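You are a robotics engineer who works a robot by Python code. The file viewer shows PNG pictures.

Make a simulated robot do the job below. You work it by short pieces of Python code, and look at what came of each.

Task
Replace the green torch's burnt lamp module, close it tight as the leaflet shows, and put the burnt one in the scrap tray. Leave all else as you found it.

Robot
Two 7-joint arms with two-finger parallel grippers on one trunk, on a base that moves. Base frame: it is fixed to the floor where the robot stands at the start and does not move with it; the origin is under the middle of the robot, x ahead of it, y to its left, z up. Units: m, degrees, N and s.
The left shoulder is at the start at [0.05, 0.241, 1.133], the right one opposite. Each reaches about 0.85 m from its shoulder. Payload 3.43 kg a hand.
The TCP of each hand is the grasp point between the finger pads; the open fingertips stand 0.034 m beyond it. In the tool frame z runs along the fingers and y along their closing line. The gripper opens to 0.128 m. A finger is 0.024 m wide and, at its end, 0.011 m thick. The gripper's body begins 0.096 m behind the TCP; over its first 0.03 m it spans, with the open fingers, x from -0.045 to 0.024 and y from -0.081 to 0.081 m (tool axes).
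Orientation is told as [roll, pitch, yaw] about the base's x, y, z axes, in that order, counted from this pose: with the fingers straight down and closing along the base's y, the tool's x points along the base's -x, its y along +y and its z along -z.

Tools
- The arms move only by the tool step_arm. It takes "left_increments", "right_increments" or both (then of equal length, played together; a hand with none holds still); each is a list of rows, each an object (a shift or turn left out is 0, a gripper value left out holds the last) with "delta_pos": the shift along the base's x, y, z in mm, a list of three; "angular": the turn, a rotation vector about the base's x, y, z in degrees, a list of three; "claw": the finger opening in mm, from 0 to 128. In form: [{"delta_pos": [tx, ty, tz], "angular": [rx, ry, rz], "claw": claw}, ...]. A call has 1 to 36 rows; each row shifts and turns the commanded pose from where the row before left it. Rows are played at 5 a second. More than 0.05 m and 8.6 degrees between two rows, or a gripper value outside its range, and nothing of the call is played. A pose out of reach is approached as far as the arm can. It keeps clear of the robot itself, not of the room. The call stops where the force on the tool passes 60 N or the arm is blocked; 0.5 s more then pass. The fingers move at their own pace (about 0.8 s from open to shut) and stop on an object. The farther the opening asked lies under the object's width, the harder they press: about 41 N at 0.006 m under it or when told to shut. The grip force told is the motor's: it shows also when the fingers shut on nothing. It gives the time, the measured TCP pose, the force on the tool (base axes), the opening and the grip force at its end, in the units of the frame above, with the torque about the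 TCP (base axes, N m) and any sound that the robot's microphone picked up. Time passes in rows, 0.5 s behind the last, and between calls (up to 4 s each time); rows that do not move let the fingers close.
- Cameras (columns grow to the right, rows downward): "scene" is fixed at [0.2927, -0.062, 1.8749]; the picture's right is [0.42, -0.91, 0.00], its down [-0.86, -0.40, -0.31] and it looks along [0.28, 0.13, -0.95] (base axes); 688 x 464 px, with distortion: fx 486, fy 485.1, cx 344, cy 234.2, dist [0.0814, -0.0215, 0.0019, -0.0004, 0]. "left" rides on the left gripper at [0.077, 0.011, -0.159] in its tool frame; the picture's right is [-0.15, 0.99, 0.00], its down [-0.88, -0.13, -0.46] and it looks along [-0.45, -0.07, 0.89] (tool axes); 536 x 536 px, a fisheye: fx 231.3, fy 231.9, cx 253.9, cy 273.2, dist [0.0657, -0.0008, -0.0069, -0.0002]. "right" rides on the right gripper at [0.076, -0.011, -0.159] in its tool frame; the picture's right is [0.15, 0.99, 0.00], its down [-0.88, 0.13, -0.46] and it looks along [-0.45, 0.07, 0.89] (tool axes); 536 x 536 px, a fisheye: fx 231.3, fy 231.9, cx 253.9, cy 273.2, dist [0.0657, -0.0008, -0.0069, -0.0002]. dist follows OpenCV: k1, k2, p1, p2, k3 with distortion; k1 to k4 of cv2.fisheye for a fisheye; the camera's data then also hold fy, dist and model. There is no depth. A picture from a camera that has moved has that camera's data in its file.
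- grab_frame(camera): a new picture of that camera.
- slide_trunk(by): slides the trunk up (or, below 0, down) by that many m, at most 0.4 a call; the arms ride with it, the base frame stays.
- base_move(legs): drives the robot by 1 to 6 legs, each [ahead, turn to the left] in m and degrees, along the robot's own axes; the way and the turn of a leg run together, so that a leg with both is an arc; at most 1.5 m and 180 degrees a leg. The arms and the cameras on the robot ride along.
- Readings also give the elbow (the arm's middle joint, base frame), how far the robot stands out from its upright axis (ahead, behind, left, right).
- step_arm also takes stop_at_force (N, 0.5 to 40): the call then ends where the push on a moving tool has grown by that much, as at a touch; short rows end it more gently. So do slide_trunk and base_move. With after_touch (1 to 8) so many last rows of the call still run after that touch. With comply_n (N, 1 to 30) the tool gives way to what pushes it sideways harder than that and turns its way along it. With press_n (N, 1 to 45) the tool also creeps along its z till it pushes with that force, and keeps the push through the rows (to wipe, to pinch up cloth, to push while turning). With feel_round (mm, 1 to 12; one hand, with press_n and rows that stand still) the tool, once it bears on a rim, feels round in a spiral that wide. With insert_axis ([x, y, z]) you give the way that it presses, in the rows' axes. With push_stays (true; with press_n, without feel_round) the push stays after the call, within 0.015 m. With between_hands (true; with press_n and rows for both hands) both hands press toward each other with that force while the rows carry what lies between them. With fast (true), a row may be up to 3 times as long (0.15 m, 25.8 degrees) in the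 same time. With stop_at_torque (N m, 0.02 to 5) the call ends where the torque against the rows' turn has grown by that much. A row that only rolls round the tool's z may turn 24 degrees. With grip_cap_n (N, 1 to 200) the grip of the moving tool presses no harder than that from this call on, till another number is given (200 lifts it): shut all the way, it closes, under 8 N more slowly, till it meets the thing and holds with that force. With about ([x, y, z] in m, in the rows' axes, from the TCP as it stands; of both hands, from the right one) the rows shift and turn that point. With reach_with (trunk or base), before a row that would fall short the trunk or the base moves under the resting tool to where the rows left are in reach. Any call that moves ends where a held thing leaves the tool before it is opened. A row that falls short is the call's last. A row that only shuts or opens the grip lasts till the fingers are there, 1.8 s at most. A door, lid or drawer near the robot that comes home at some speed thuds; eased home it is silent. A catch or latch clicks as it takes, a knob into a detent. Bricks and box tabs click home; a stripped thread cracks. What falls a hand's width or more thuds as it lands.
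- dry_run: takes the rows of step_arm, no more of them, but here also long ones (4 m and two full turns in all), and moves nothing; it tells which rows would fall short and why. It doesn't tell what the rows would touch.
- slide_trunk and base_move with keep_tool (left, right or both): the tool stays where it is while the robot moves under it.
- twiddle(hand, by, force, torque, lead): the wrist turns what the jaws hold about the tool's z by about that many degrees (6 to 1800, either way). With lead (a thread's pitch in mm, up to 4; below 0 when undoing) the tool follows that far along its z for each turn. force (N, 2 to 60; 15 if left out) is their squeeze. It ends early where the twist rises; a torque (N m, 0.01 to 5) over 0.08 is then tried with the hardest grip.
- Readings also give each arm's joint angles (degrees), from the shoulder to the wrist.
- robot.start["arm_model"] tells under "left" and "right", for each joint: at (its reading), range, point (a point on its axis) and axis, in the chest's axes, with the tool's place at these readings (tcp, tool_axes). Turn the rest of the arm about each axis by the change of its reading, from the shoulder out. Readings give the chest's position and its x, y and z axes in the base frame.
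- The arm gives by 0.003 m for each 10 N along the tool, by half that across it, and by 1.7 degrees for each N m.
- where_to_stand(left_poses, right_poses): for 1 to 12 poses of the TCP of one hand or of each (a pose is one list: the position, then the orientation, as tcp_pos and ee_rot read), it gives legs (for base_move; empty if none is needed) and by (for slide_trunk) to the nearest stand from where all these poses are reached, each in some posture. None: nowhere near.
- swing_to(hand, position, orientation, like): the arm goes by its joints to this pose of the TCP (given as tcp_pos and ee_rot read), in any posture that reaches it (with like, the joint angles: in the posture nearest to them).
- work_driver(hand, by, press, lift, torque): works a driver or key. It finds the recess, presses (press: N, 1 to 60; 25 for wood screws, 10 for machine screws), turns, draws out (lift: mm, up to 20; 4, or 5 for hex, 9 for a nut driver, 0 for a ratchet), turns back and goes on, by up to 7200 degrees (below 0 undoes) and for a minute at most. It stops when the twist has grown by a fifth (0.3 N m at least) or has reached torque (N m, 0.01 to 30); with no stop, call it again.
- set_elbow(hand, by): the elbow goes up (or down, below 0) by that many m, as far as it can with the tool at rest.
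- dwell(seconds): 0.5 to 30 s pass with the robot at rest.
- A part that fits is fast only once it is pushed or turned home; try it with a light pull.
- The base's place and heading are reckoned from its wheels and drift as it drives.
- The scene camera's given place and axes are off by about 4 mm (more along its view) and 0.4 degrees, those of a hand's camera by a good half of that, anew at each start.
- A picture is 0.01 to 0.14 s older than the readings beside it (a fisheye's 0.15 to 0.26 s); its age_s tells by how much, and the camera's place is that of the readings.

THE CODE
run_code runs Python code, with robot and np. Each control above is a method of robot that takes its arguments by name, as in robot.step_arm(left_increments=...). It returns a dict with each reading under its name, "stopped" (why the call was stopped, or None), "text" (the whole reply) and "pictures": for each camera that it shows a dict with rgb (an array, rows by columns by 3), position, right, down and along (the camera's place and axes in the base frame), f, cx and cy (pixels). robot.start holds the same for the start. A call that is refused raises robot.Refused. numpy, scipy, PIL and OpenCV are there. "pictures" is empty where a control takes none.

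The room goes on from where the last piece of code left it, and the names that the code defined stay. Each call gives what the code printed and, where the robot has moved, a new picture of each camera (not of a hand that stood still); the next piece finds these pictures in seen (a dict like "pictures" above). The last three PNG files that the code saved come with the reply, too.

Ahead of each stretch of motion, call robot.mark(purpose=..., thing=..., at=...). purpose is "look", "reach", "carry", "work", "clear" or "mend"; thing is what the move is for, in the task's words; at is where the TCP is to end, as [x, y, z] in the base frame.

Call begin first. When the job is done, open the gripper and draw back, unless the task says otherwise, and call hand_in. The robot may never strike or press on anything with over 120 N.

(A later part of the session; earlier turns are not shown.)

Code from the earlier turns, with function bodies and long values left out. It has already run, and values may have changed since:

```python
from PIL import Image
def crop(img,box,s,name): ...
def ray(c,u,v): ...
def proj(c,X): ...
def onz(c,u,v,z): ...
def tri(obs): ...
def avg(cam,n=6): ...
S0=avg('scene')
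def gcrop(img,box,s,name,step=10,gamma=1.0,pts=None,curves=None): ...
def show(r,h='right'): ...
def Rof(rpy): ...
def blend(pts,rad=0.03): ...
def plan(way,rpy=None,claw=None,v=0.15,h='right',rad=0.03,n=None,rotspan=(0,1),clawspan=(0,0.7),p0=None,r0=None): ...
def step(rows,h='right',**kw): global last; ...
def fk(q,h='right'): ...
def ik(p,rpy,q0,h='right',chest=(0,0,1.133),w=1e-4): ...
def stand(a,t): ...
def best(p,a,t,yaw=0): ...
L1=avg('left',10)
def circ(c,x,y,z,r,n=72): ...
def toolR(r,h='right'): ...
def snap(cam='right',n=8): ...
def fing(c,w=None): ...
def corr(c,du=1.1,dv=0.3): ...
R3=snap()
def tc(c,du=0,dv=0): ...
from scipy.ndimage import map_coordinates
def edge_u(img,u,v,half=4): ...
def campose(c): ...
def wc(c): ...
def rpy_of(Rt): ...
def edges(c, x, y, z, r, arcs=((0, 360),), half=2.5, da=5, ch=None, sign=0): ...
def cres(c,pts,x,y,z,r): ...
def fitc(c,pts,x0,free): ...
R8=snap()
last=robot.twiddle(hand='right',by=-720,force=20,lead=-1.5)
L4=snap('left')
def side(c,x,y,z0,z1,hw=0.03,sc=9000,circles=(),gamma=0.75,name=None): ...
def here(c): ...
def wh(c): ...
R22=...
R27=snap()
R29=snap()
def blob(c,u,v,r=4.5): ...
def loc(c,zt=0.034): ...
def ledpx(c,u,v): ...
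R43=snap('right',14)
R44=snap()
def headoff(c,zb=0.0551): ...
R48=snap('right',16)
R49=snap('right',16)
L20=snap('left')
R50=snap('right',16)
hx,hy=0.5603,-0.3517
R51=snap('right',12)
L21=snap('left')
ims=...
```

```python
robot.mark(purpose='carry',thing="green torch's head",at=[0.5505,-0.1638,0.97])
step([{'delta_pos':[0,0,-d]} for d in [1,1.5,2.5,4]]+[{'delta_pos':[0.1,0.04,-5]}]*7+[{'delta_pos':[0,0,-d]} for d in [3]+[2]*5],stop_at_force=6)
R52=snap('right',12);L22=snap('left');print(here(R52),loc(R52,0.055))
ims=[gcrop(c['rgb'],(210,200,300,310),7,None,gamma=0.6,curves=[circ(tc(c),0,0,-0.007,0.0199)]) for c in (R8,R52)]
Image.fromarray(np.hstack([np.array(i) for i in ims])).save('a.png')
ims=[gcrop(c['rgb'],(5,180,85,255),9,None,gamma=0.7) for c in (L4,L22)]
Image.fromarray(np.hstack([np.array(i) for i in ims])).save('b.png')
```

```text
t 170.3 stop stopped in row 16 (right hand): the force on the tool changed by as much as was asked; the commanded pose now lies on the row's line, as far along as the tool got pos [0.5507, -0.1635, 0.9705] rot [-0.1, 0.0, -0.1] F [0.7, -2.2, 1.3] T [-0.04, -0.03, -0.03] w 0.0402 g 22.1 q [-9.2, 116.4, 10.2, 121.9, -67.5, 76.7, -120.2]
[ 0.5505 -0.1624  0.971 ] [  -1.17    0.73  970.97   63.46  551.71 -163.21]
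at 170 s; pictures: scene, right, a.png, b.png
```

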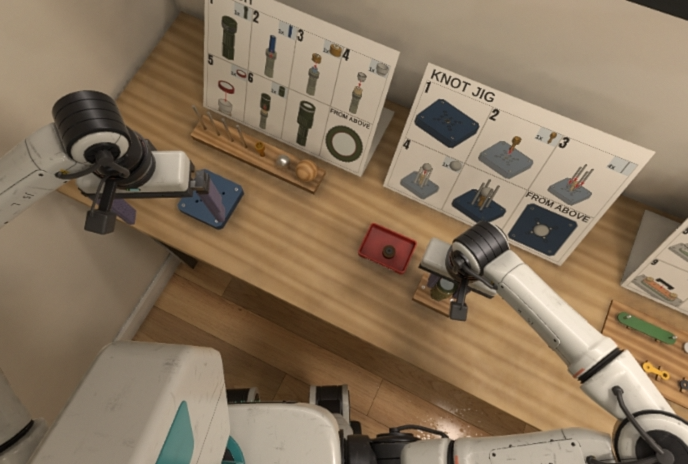

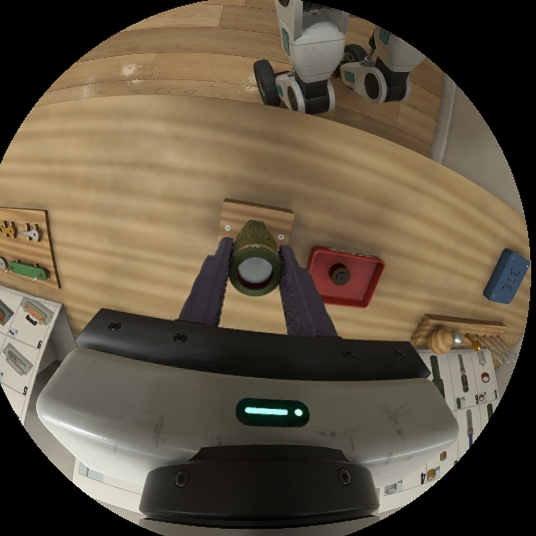

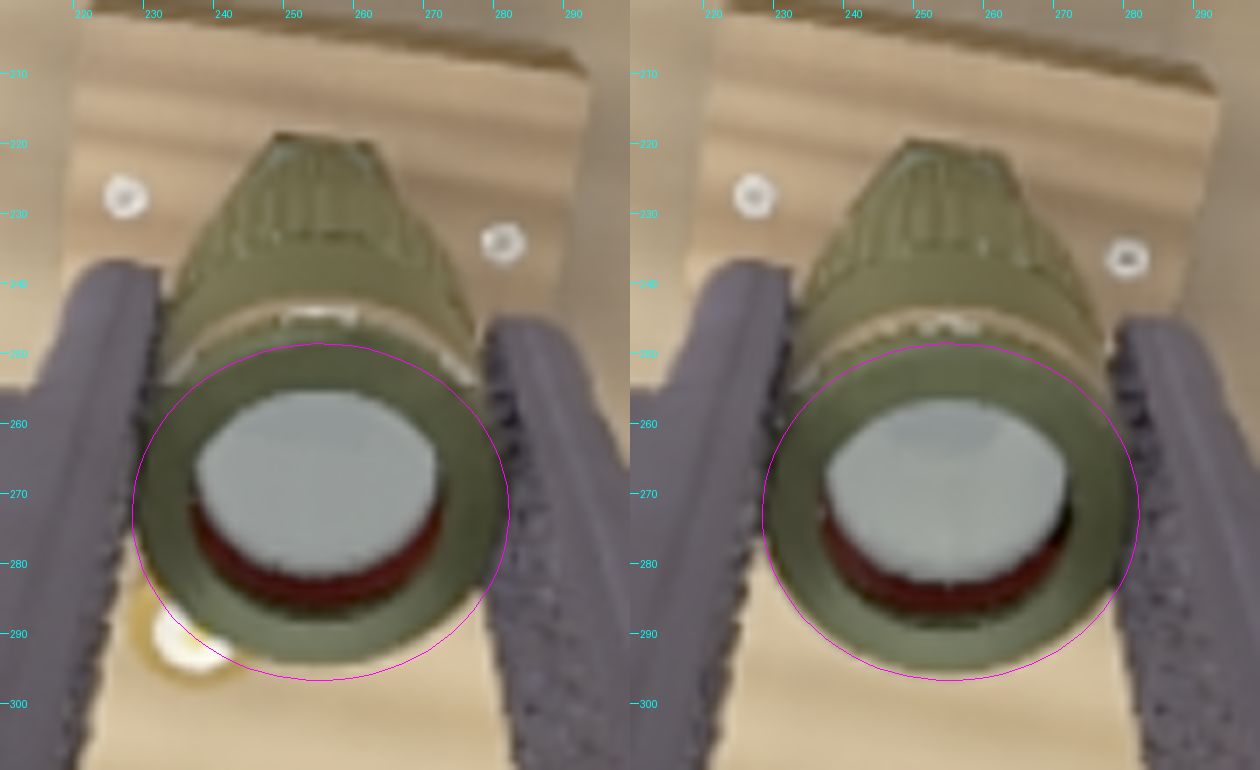

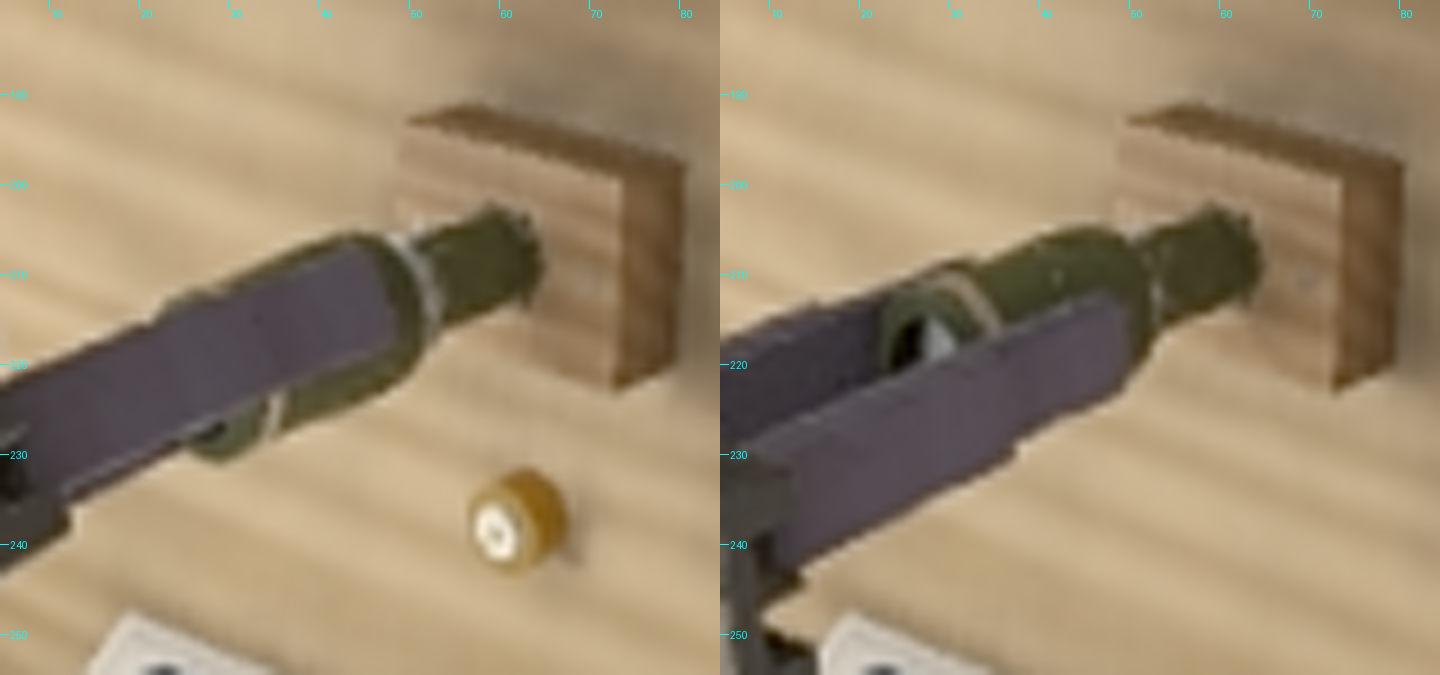

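```python
robot.mark(purpose='work',thing="green torch's head",at=[0.5507,-0.1638,0.965])
rows=[{'angular':[0,0,-a],'delta_pos':[0.03,-0.04,0]} for a in (6,14,20,22,22,22,22,18,12,6)]
print(robot.dry_run(right_increments=rows)['text'])
step(rows,press_n=5,stop_at_torque=0.4)
print(last['text'])
R53=snap('right',10);L23=snap('left');print(here(R53))
ims=[gcrop(c['rgb'],(210,200,300,310),7,None,gamma=0.6,curves=[circ(tc(c),0,0,-0.007,0.0199)]) for c in (R52,R53)]
Image.fromarray(np.hstack([np.array(i) for i in ims])).save('a.png')
```

```text
every row is in reach
t 173.0 stop None pos [0.5516, -0.1633, 0.9703] rot [0.1, 0.5, -164.6] F [1.4, -1.0, 3.7] T [-0.06, -0.14, 0.01] w 0.0402 g 21.8 q [-7.9, 143.4, -7.3, 122.2, -45.8, 52.6, 27.7]
clock: 173.0
left_tcp_pos: [0.4266, 0.2847, 1.1723]
left_ee_rot: [-0.2, 0.0, 26.1]
left_wrist_force: [-0.2, 0.1, -0.8]
left_torque: [-0.01, 0.0, -0.01]
left_gripper_width: 0.128
left_gripper_force: 0.1
left_joint angles: [122.2, 20.8, -84.5, 79.6, -61.9, 110.7, -114.5]
left_elbow: [0.1987, 0.4469, 1.2931]
right_tcp_pos: [0.5516, -0.1633, 0.9703]
right_ee_rot: [0.1, 0.5, -164.6]
right_wrist_force: [1.4, -1.0, 3.7]
right_torque: [-0.06, -0.14, 0.01]
right_gripper_width: 0.0402
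right_gripper_force: 21.8
right_joint angles: [-7.9, 143.4, -7.3, 122.2, -45.8, 52.6, 27.7]
right_elbow: [0.3566, -0.3238, 1.3749]
right joints allow a turn about the tool's z of: [150.0, -220.0]
trunk travel left (down, up): [-0.305, 0.096]
robot x, y, heading: [0.075, 0.0185, 26.0]
stands out: [0.476, 0.28, 0.397, 0.496]
chest position: [0.0769, 0.0178, 1.1339]
chest axes: [[0.8988, 0.4384, 0.0], [-0.4384, 0.8988, -0.0002], [-0.0001, 0.0002, 1.0]]
[ 0.5519 -0.1632  0.9705]
at 173 s; pictures: scene, right, a.png
```

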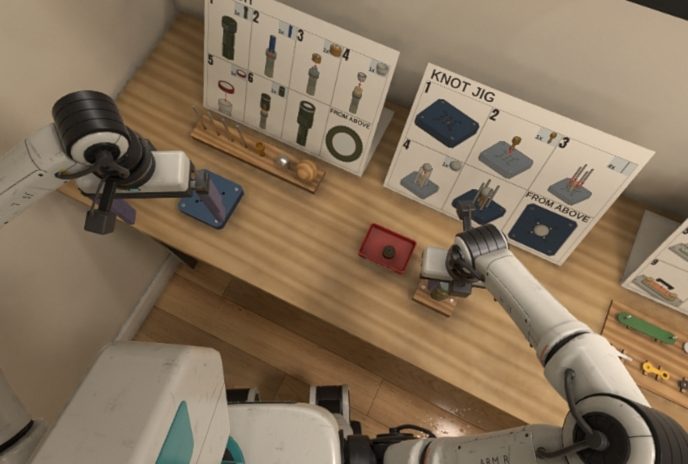

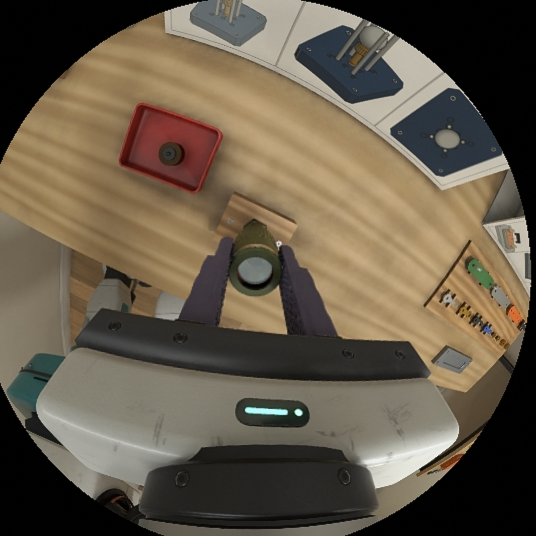

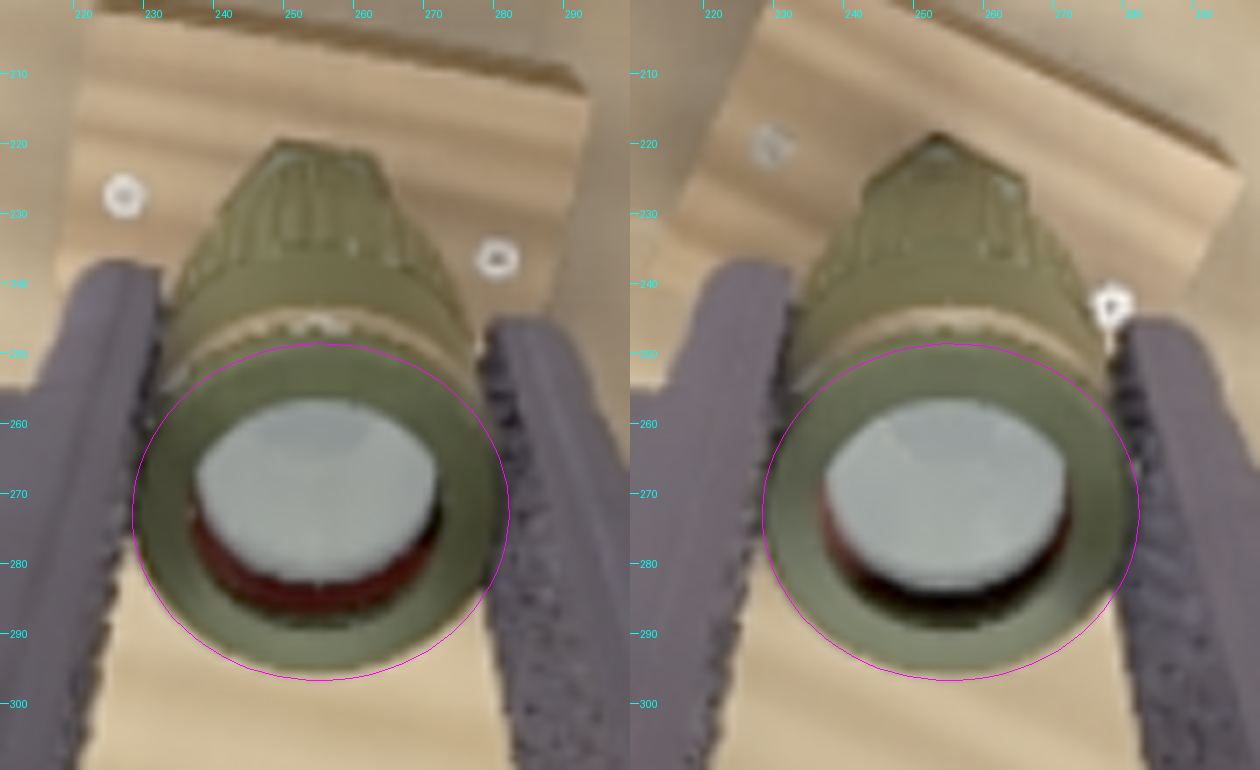

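```python
robot.mark(purpose='work',thing="green torch's head",at=[0.5512,-0.1636,0.964])
last=robot.twiddle(hand='right',by=1620,force=20,lead=1.5,torque=0.6)
print(last['text'])
R54=snap('right',10);L24=snap('left',12);print(here(R54))
ims=[gcrop(c['rgb'],(210,200,300,310),7,None,gamma=0.6,curves=[circ(tc(c),0,0,-0.007,0.0199)]) for c in (R3,R54)]
Image.fromarray(np.hstack([np.array(i) for i in ims])).save('a.png')
ims=[gcrop(c['rgb'],(5,180,85,255),9,None,gamma=0.7) for c in (L1,L24)]
Image.fromarray(np.hstack([np.array(i) for i in ims])).save('b.png')
```

```text
clock: 232.0
left_tcp_pos: [0.4267, 0.2846, 1.1723]
left_ee_rot: [-0.1, 0.0, 26.1]
left_wrist_force: [0.5, -0.2, -0.6]
left_mean force: [-0.12, 0.1, 0.16]
left_torque: [-0.01, -0.01, 0.0]
left_gripper_width: 0.128
left_gripper_force: 0.1
left_joint angles: [122.2, 20.8, -84.5, 79.6, -61.9, 110.7, -114.5]
left_elbow: [0.1987, 0.4469, 1.2931]
right_tcp_pos: [0.5525, -0.1636, 0.967]
right_ee_rot: [0.1, -0.5, 172.1]
right_wrist_force: [-0.7, 0.1, -0.1]
right_mean force: [0.25, 0.18, -0.13]
right_torque: [-0.03, 0.02, 0.01]
right_gripper_width: 0.0609
right_gripper_force: 0.0
right_joint angles: [-8.1, 124.9, 3.2, 121.4, -61.6, 68.1, 63.1]
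right_elbow: [0.3767, -0.3861, 1.3079]
trunk travel left (down, up): [-0.305, 0.096]
robot x, y, heading: [0.075, 0.0185, 26.0]
stands out: [0.477, 0.28, 0.397, 0.569]
chest position: [0.077, 0.0176, 1.1339]
chest axes: [[0.8988, 0.4384, 0.0], [-0.4384, 0.8988, 0.0], [0.0, 0.0, 1.0]]
fingers rolled: 1281.0
strokes: 10
stopped: the twist at the wrist rose to the torque asked for
[ 0.5517 -0.1628  0.967 ]
at 232 s; pictures: scene, right, a.png, b.png
```

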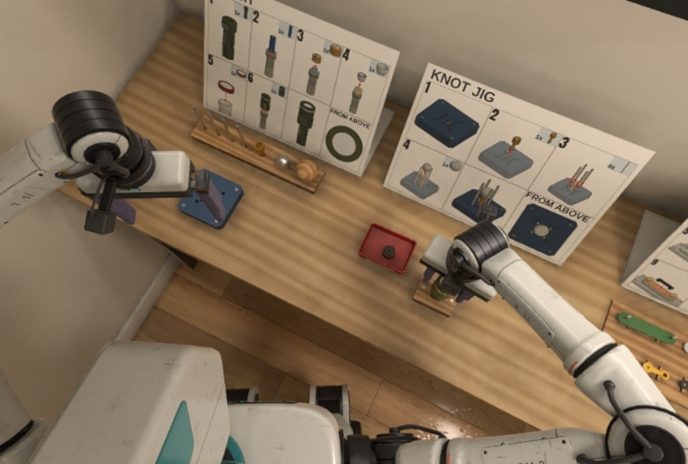

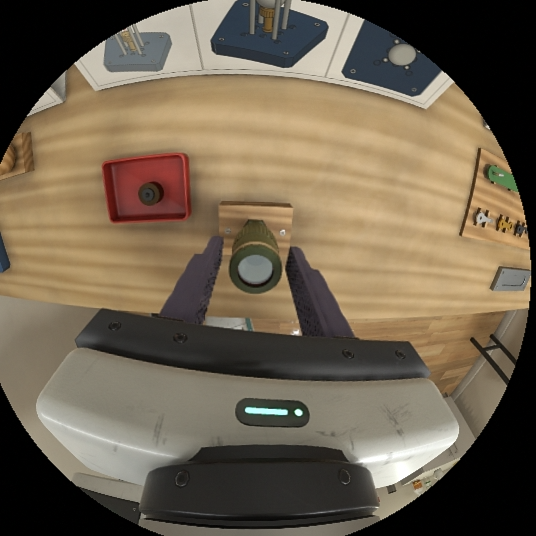

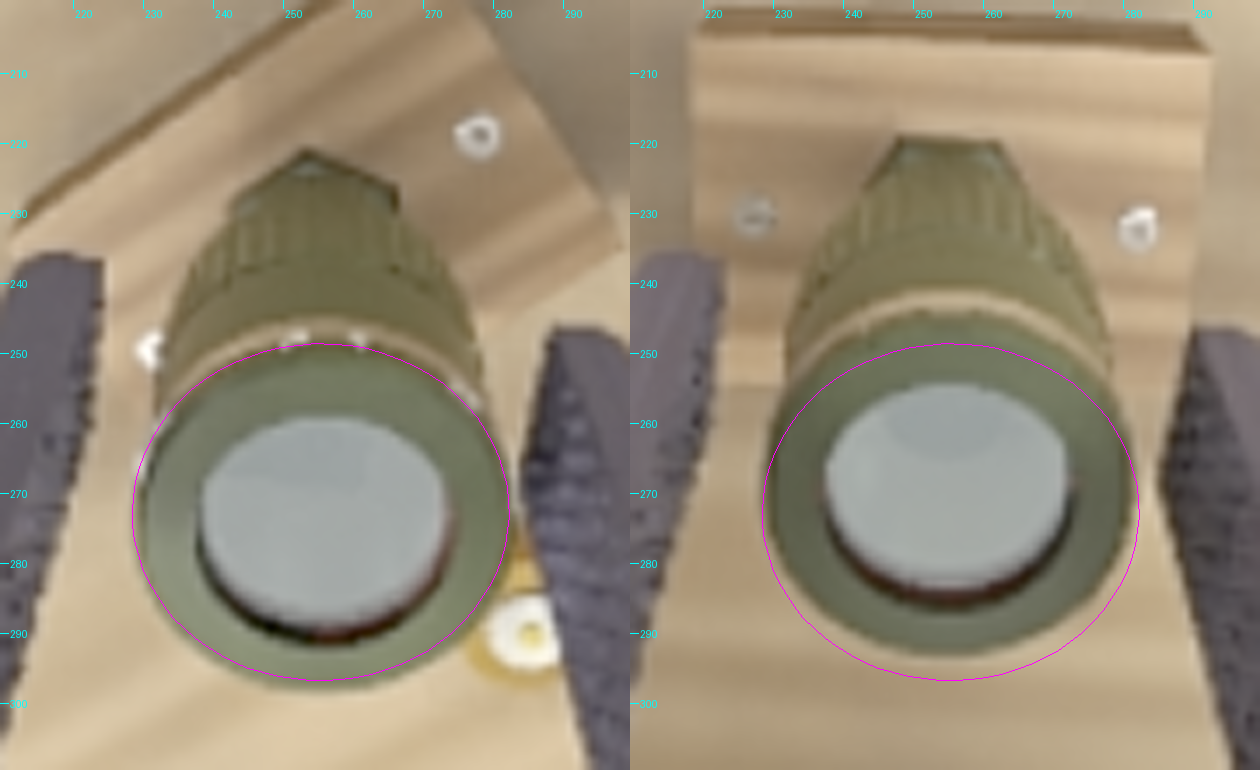

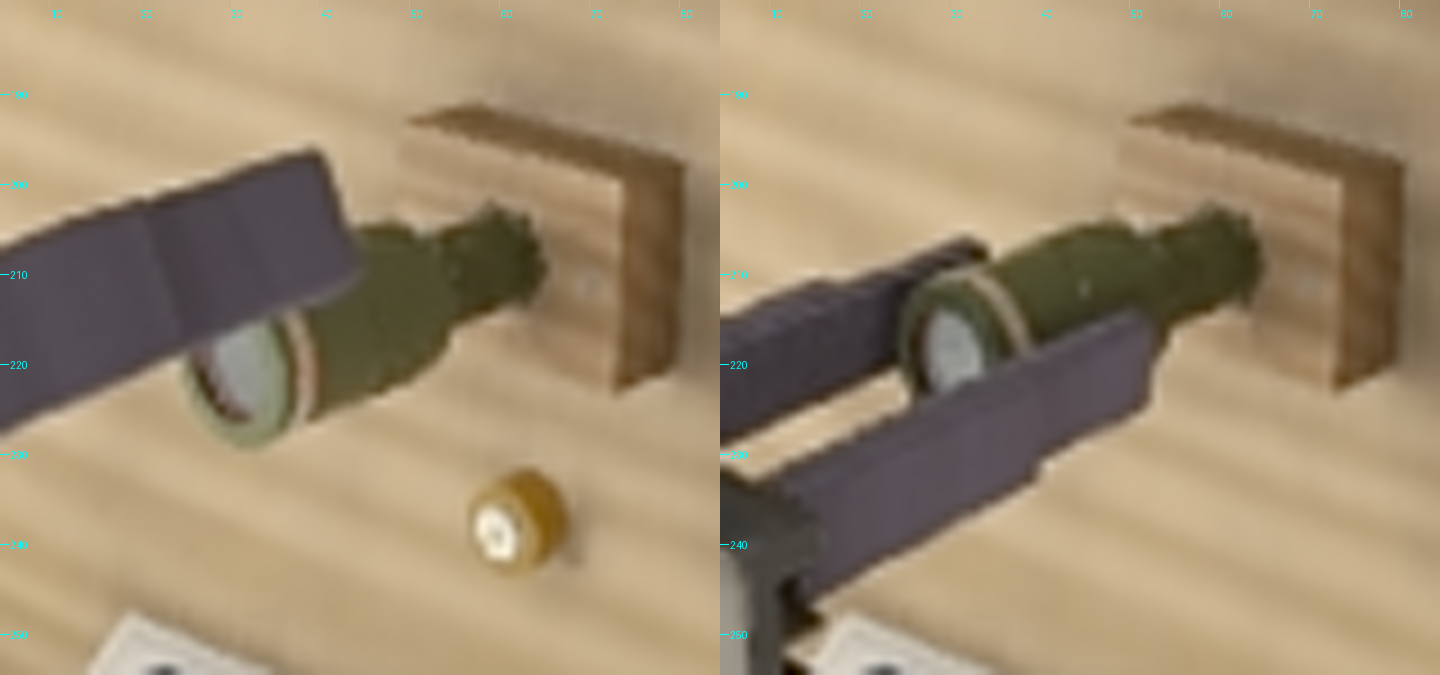

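```python
p=here(R54)
robot.mark(purpose='clear',thing="green torch",at=[0.52,-0.25,1.09])
rows=plan([[p[0],p[1],1.075],[0.52,-0.25,1.09]],None,v=0.14,rad=0.05,p0=p)
t=robot.dry_run(right_increments=rows)['text'];print(t)
if 'every row' in t: step(rows)
S10=snap('scene');L25=snap('left',12)
ims=[gcrop(c['rgb'],(350,210,480,325),5,None) for c in (S0,S10)]
Image.fromarray(np.hstack([np.array(i) for i in ims])).save('a.png')
ims=[gcrop(c['rgb'],(5,180,85,255),9,None,gamma=0.7) for c in (L1,L25)]
Image.fromarray(np.hstack([np.array(i) for i in ims])).save('b.png')
for c in (L1,L25):
    d=np.array([-0.93,0.37]); ts=np.arange(-5,5,0.05); out=[]
    for p0 in ([38.3,220.5],[38.2,222],[38,223.5]):
        q=np.array(p0)+ts[:,None]*d; g=map_coordinates(c['rgb'][:,:,0]-0.7*c['rgb'][:,:,1],[q[:,1],q[:,0]],order=3); out.append(round(ts[np.argmax(g)],2))
    print(out)
```

```text
every row is in reach
t 233.9 stop None pos [0.5195, -0.2509, 1.0929] rot [-0.1, -0.5, 172.1] F [0.2, -0.5, 0.4] T [-0.01, 0.02, 0.02] w 0.0609 g 0.0 q [27.7, 123.6, -10.4, 115.5, -53.8, 94.8, 49.5]
[np.float64(-0.3), np.float64(-0.3), np.float64(-0.65)]
[np.float64(-0.5), np.float64(-0.7), np.float64(-0.85)]
at 234 s; pictures: scene, right, a.png, b.png
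```

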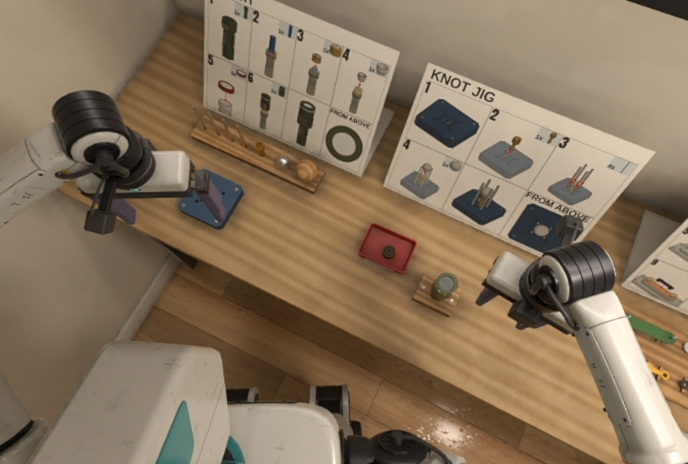

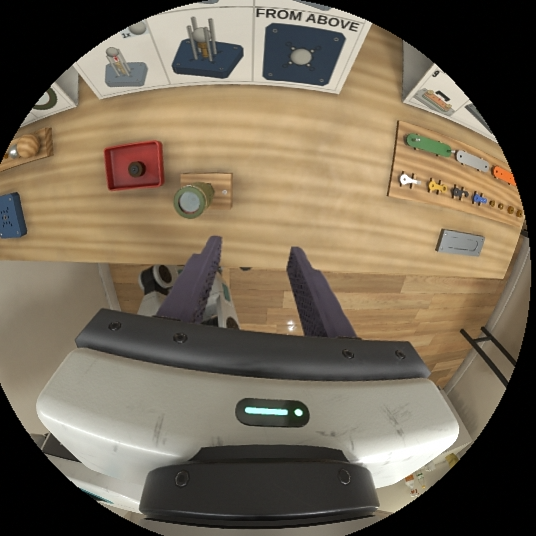

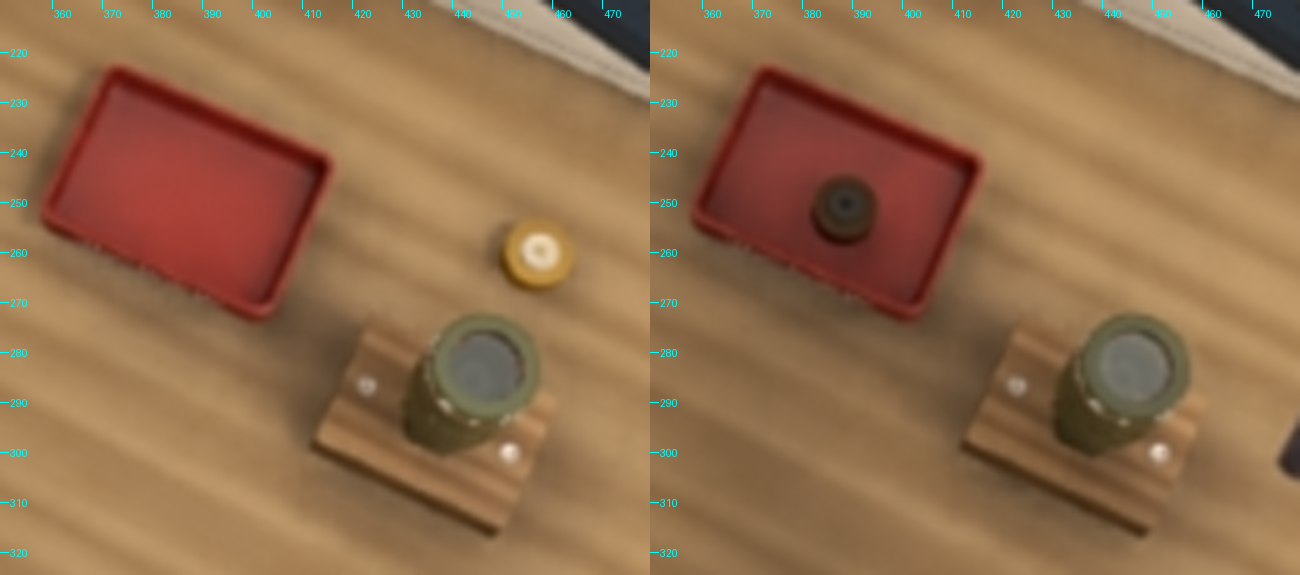

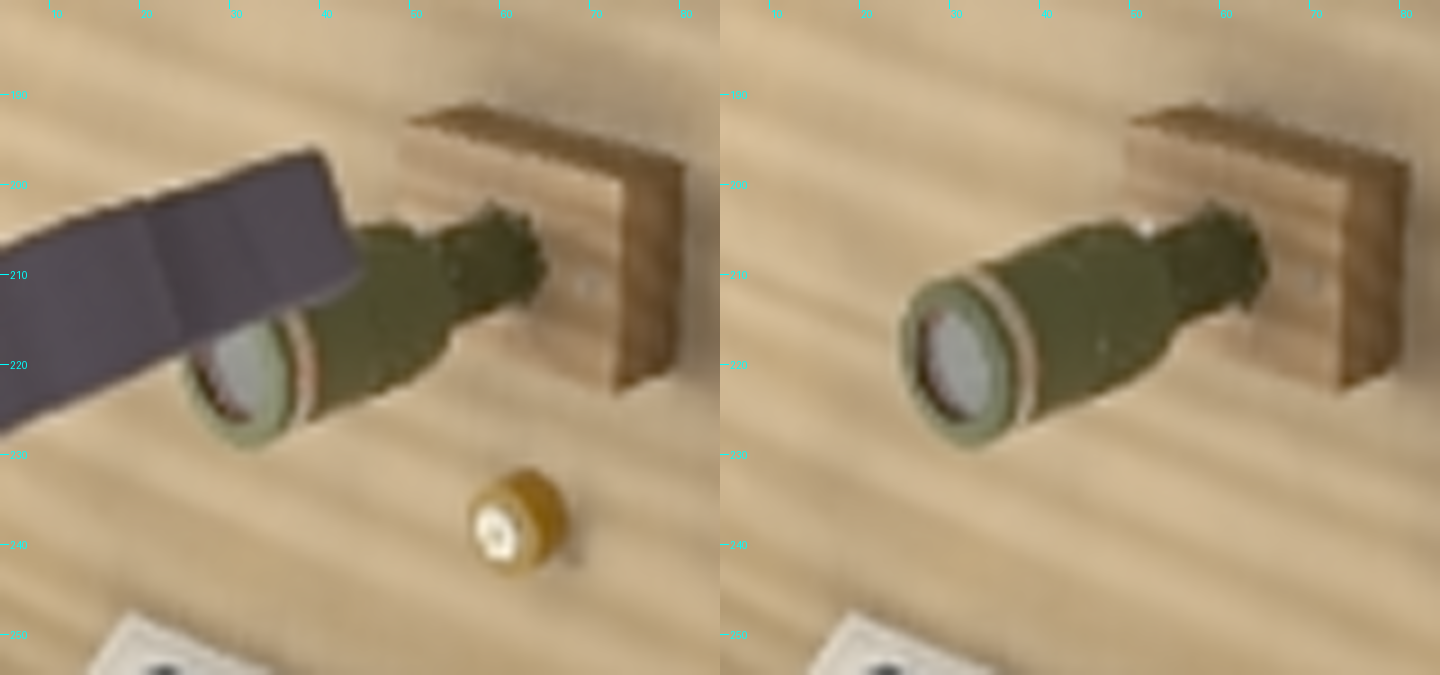

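Request:
hand_in()

```text
Handed in.
```

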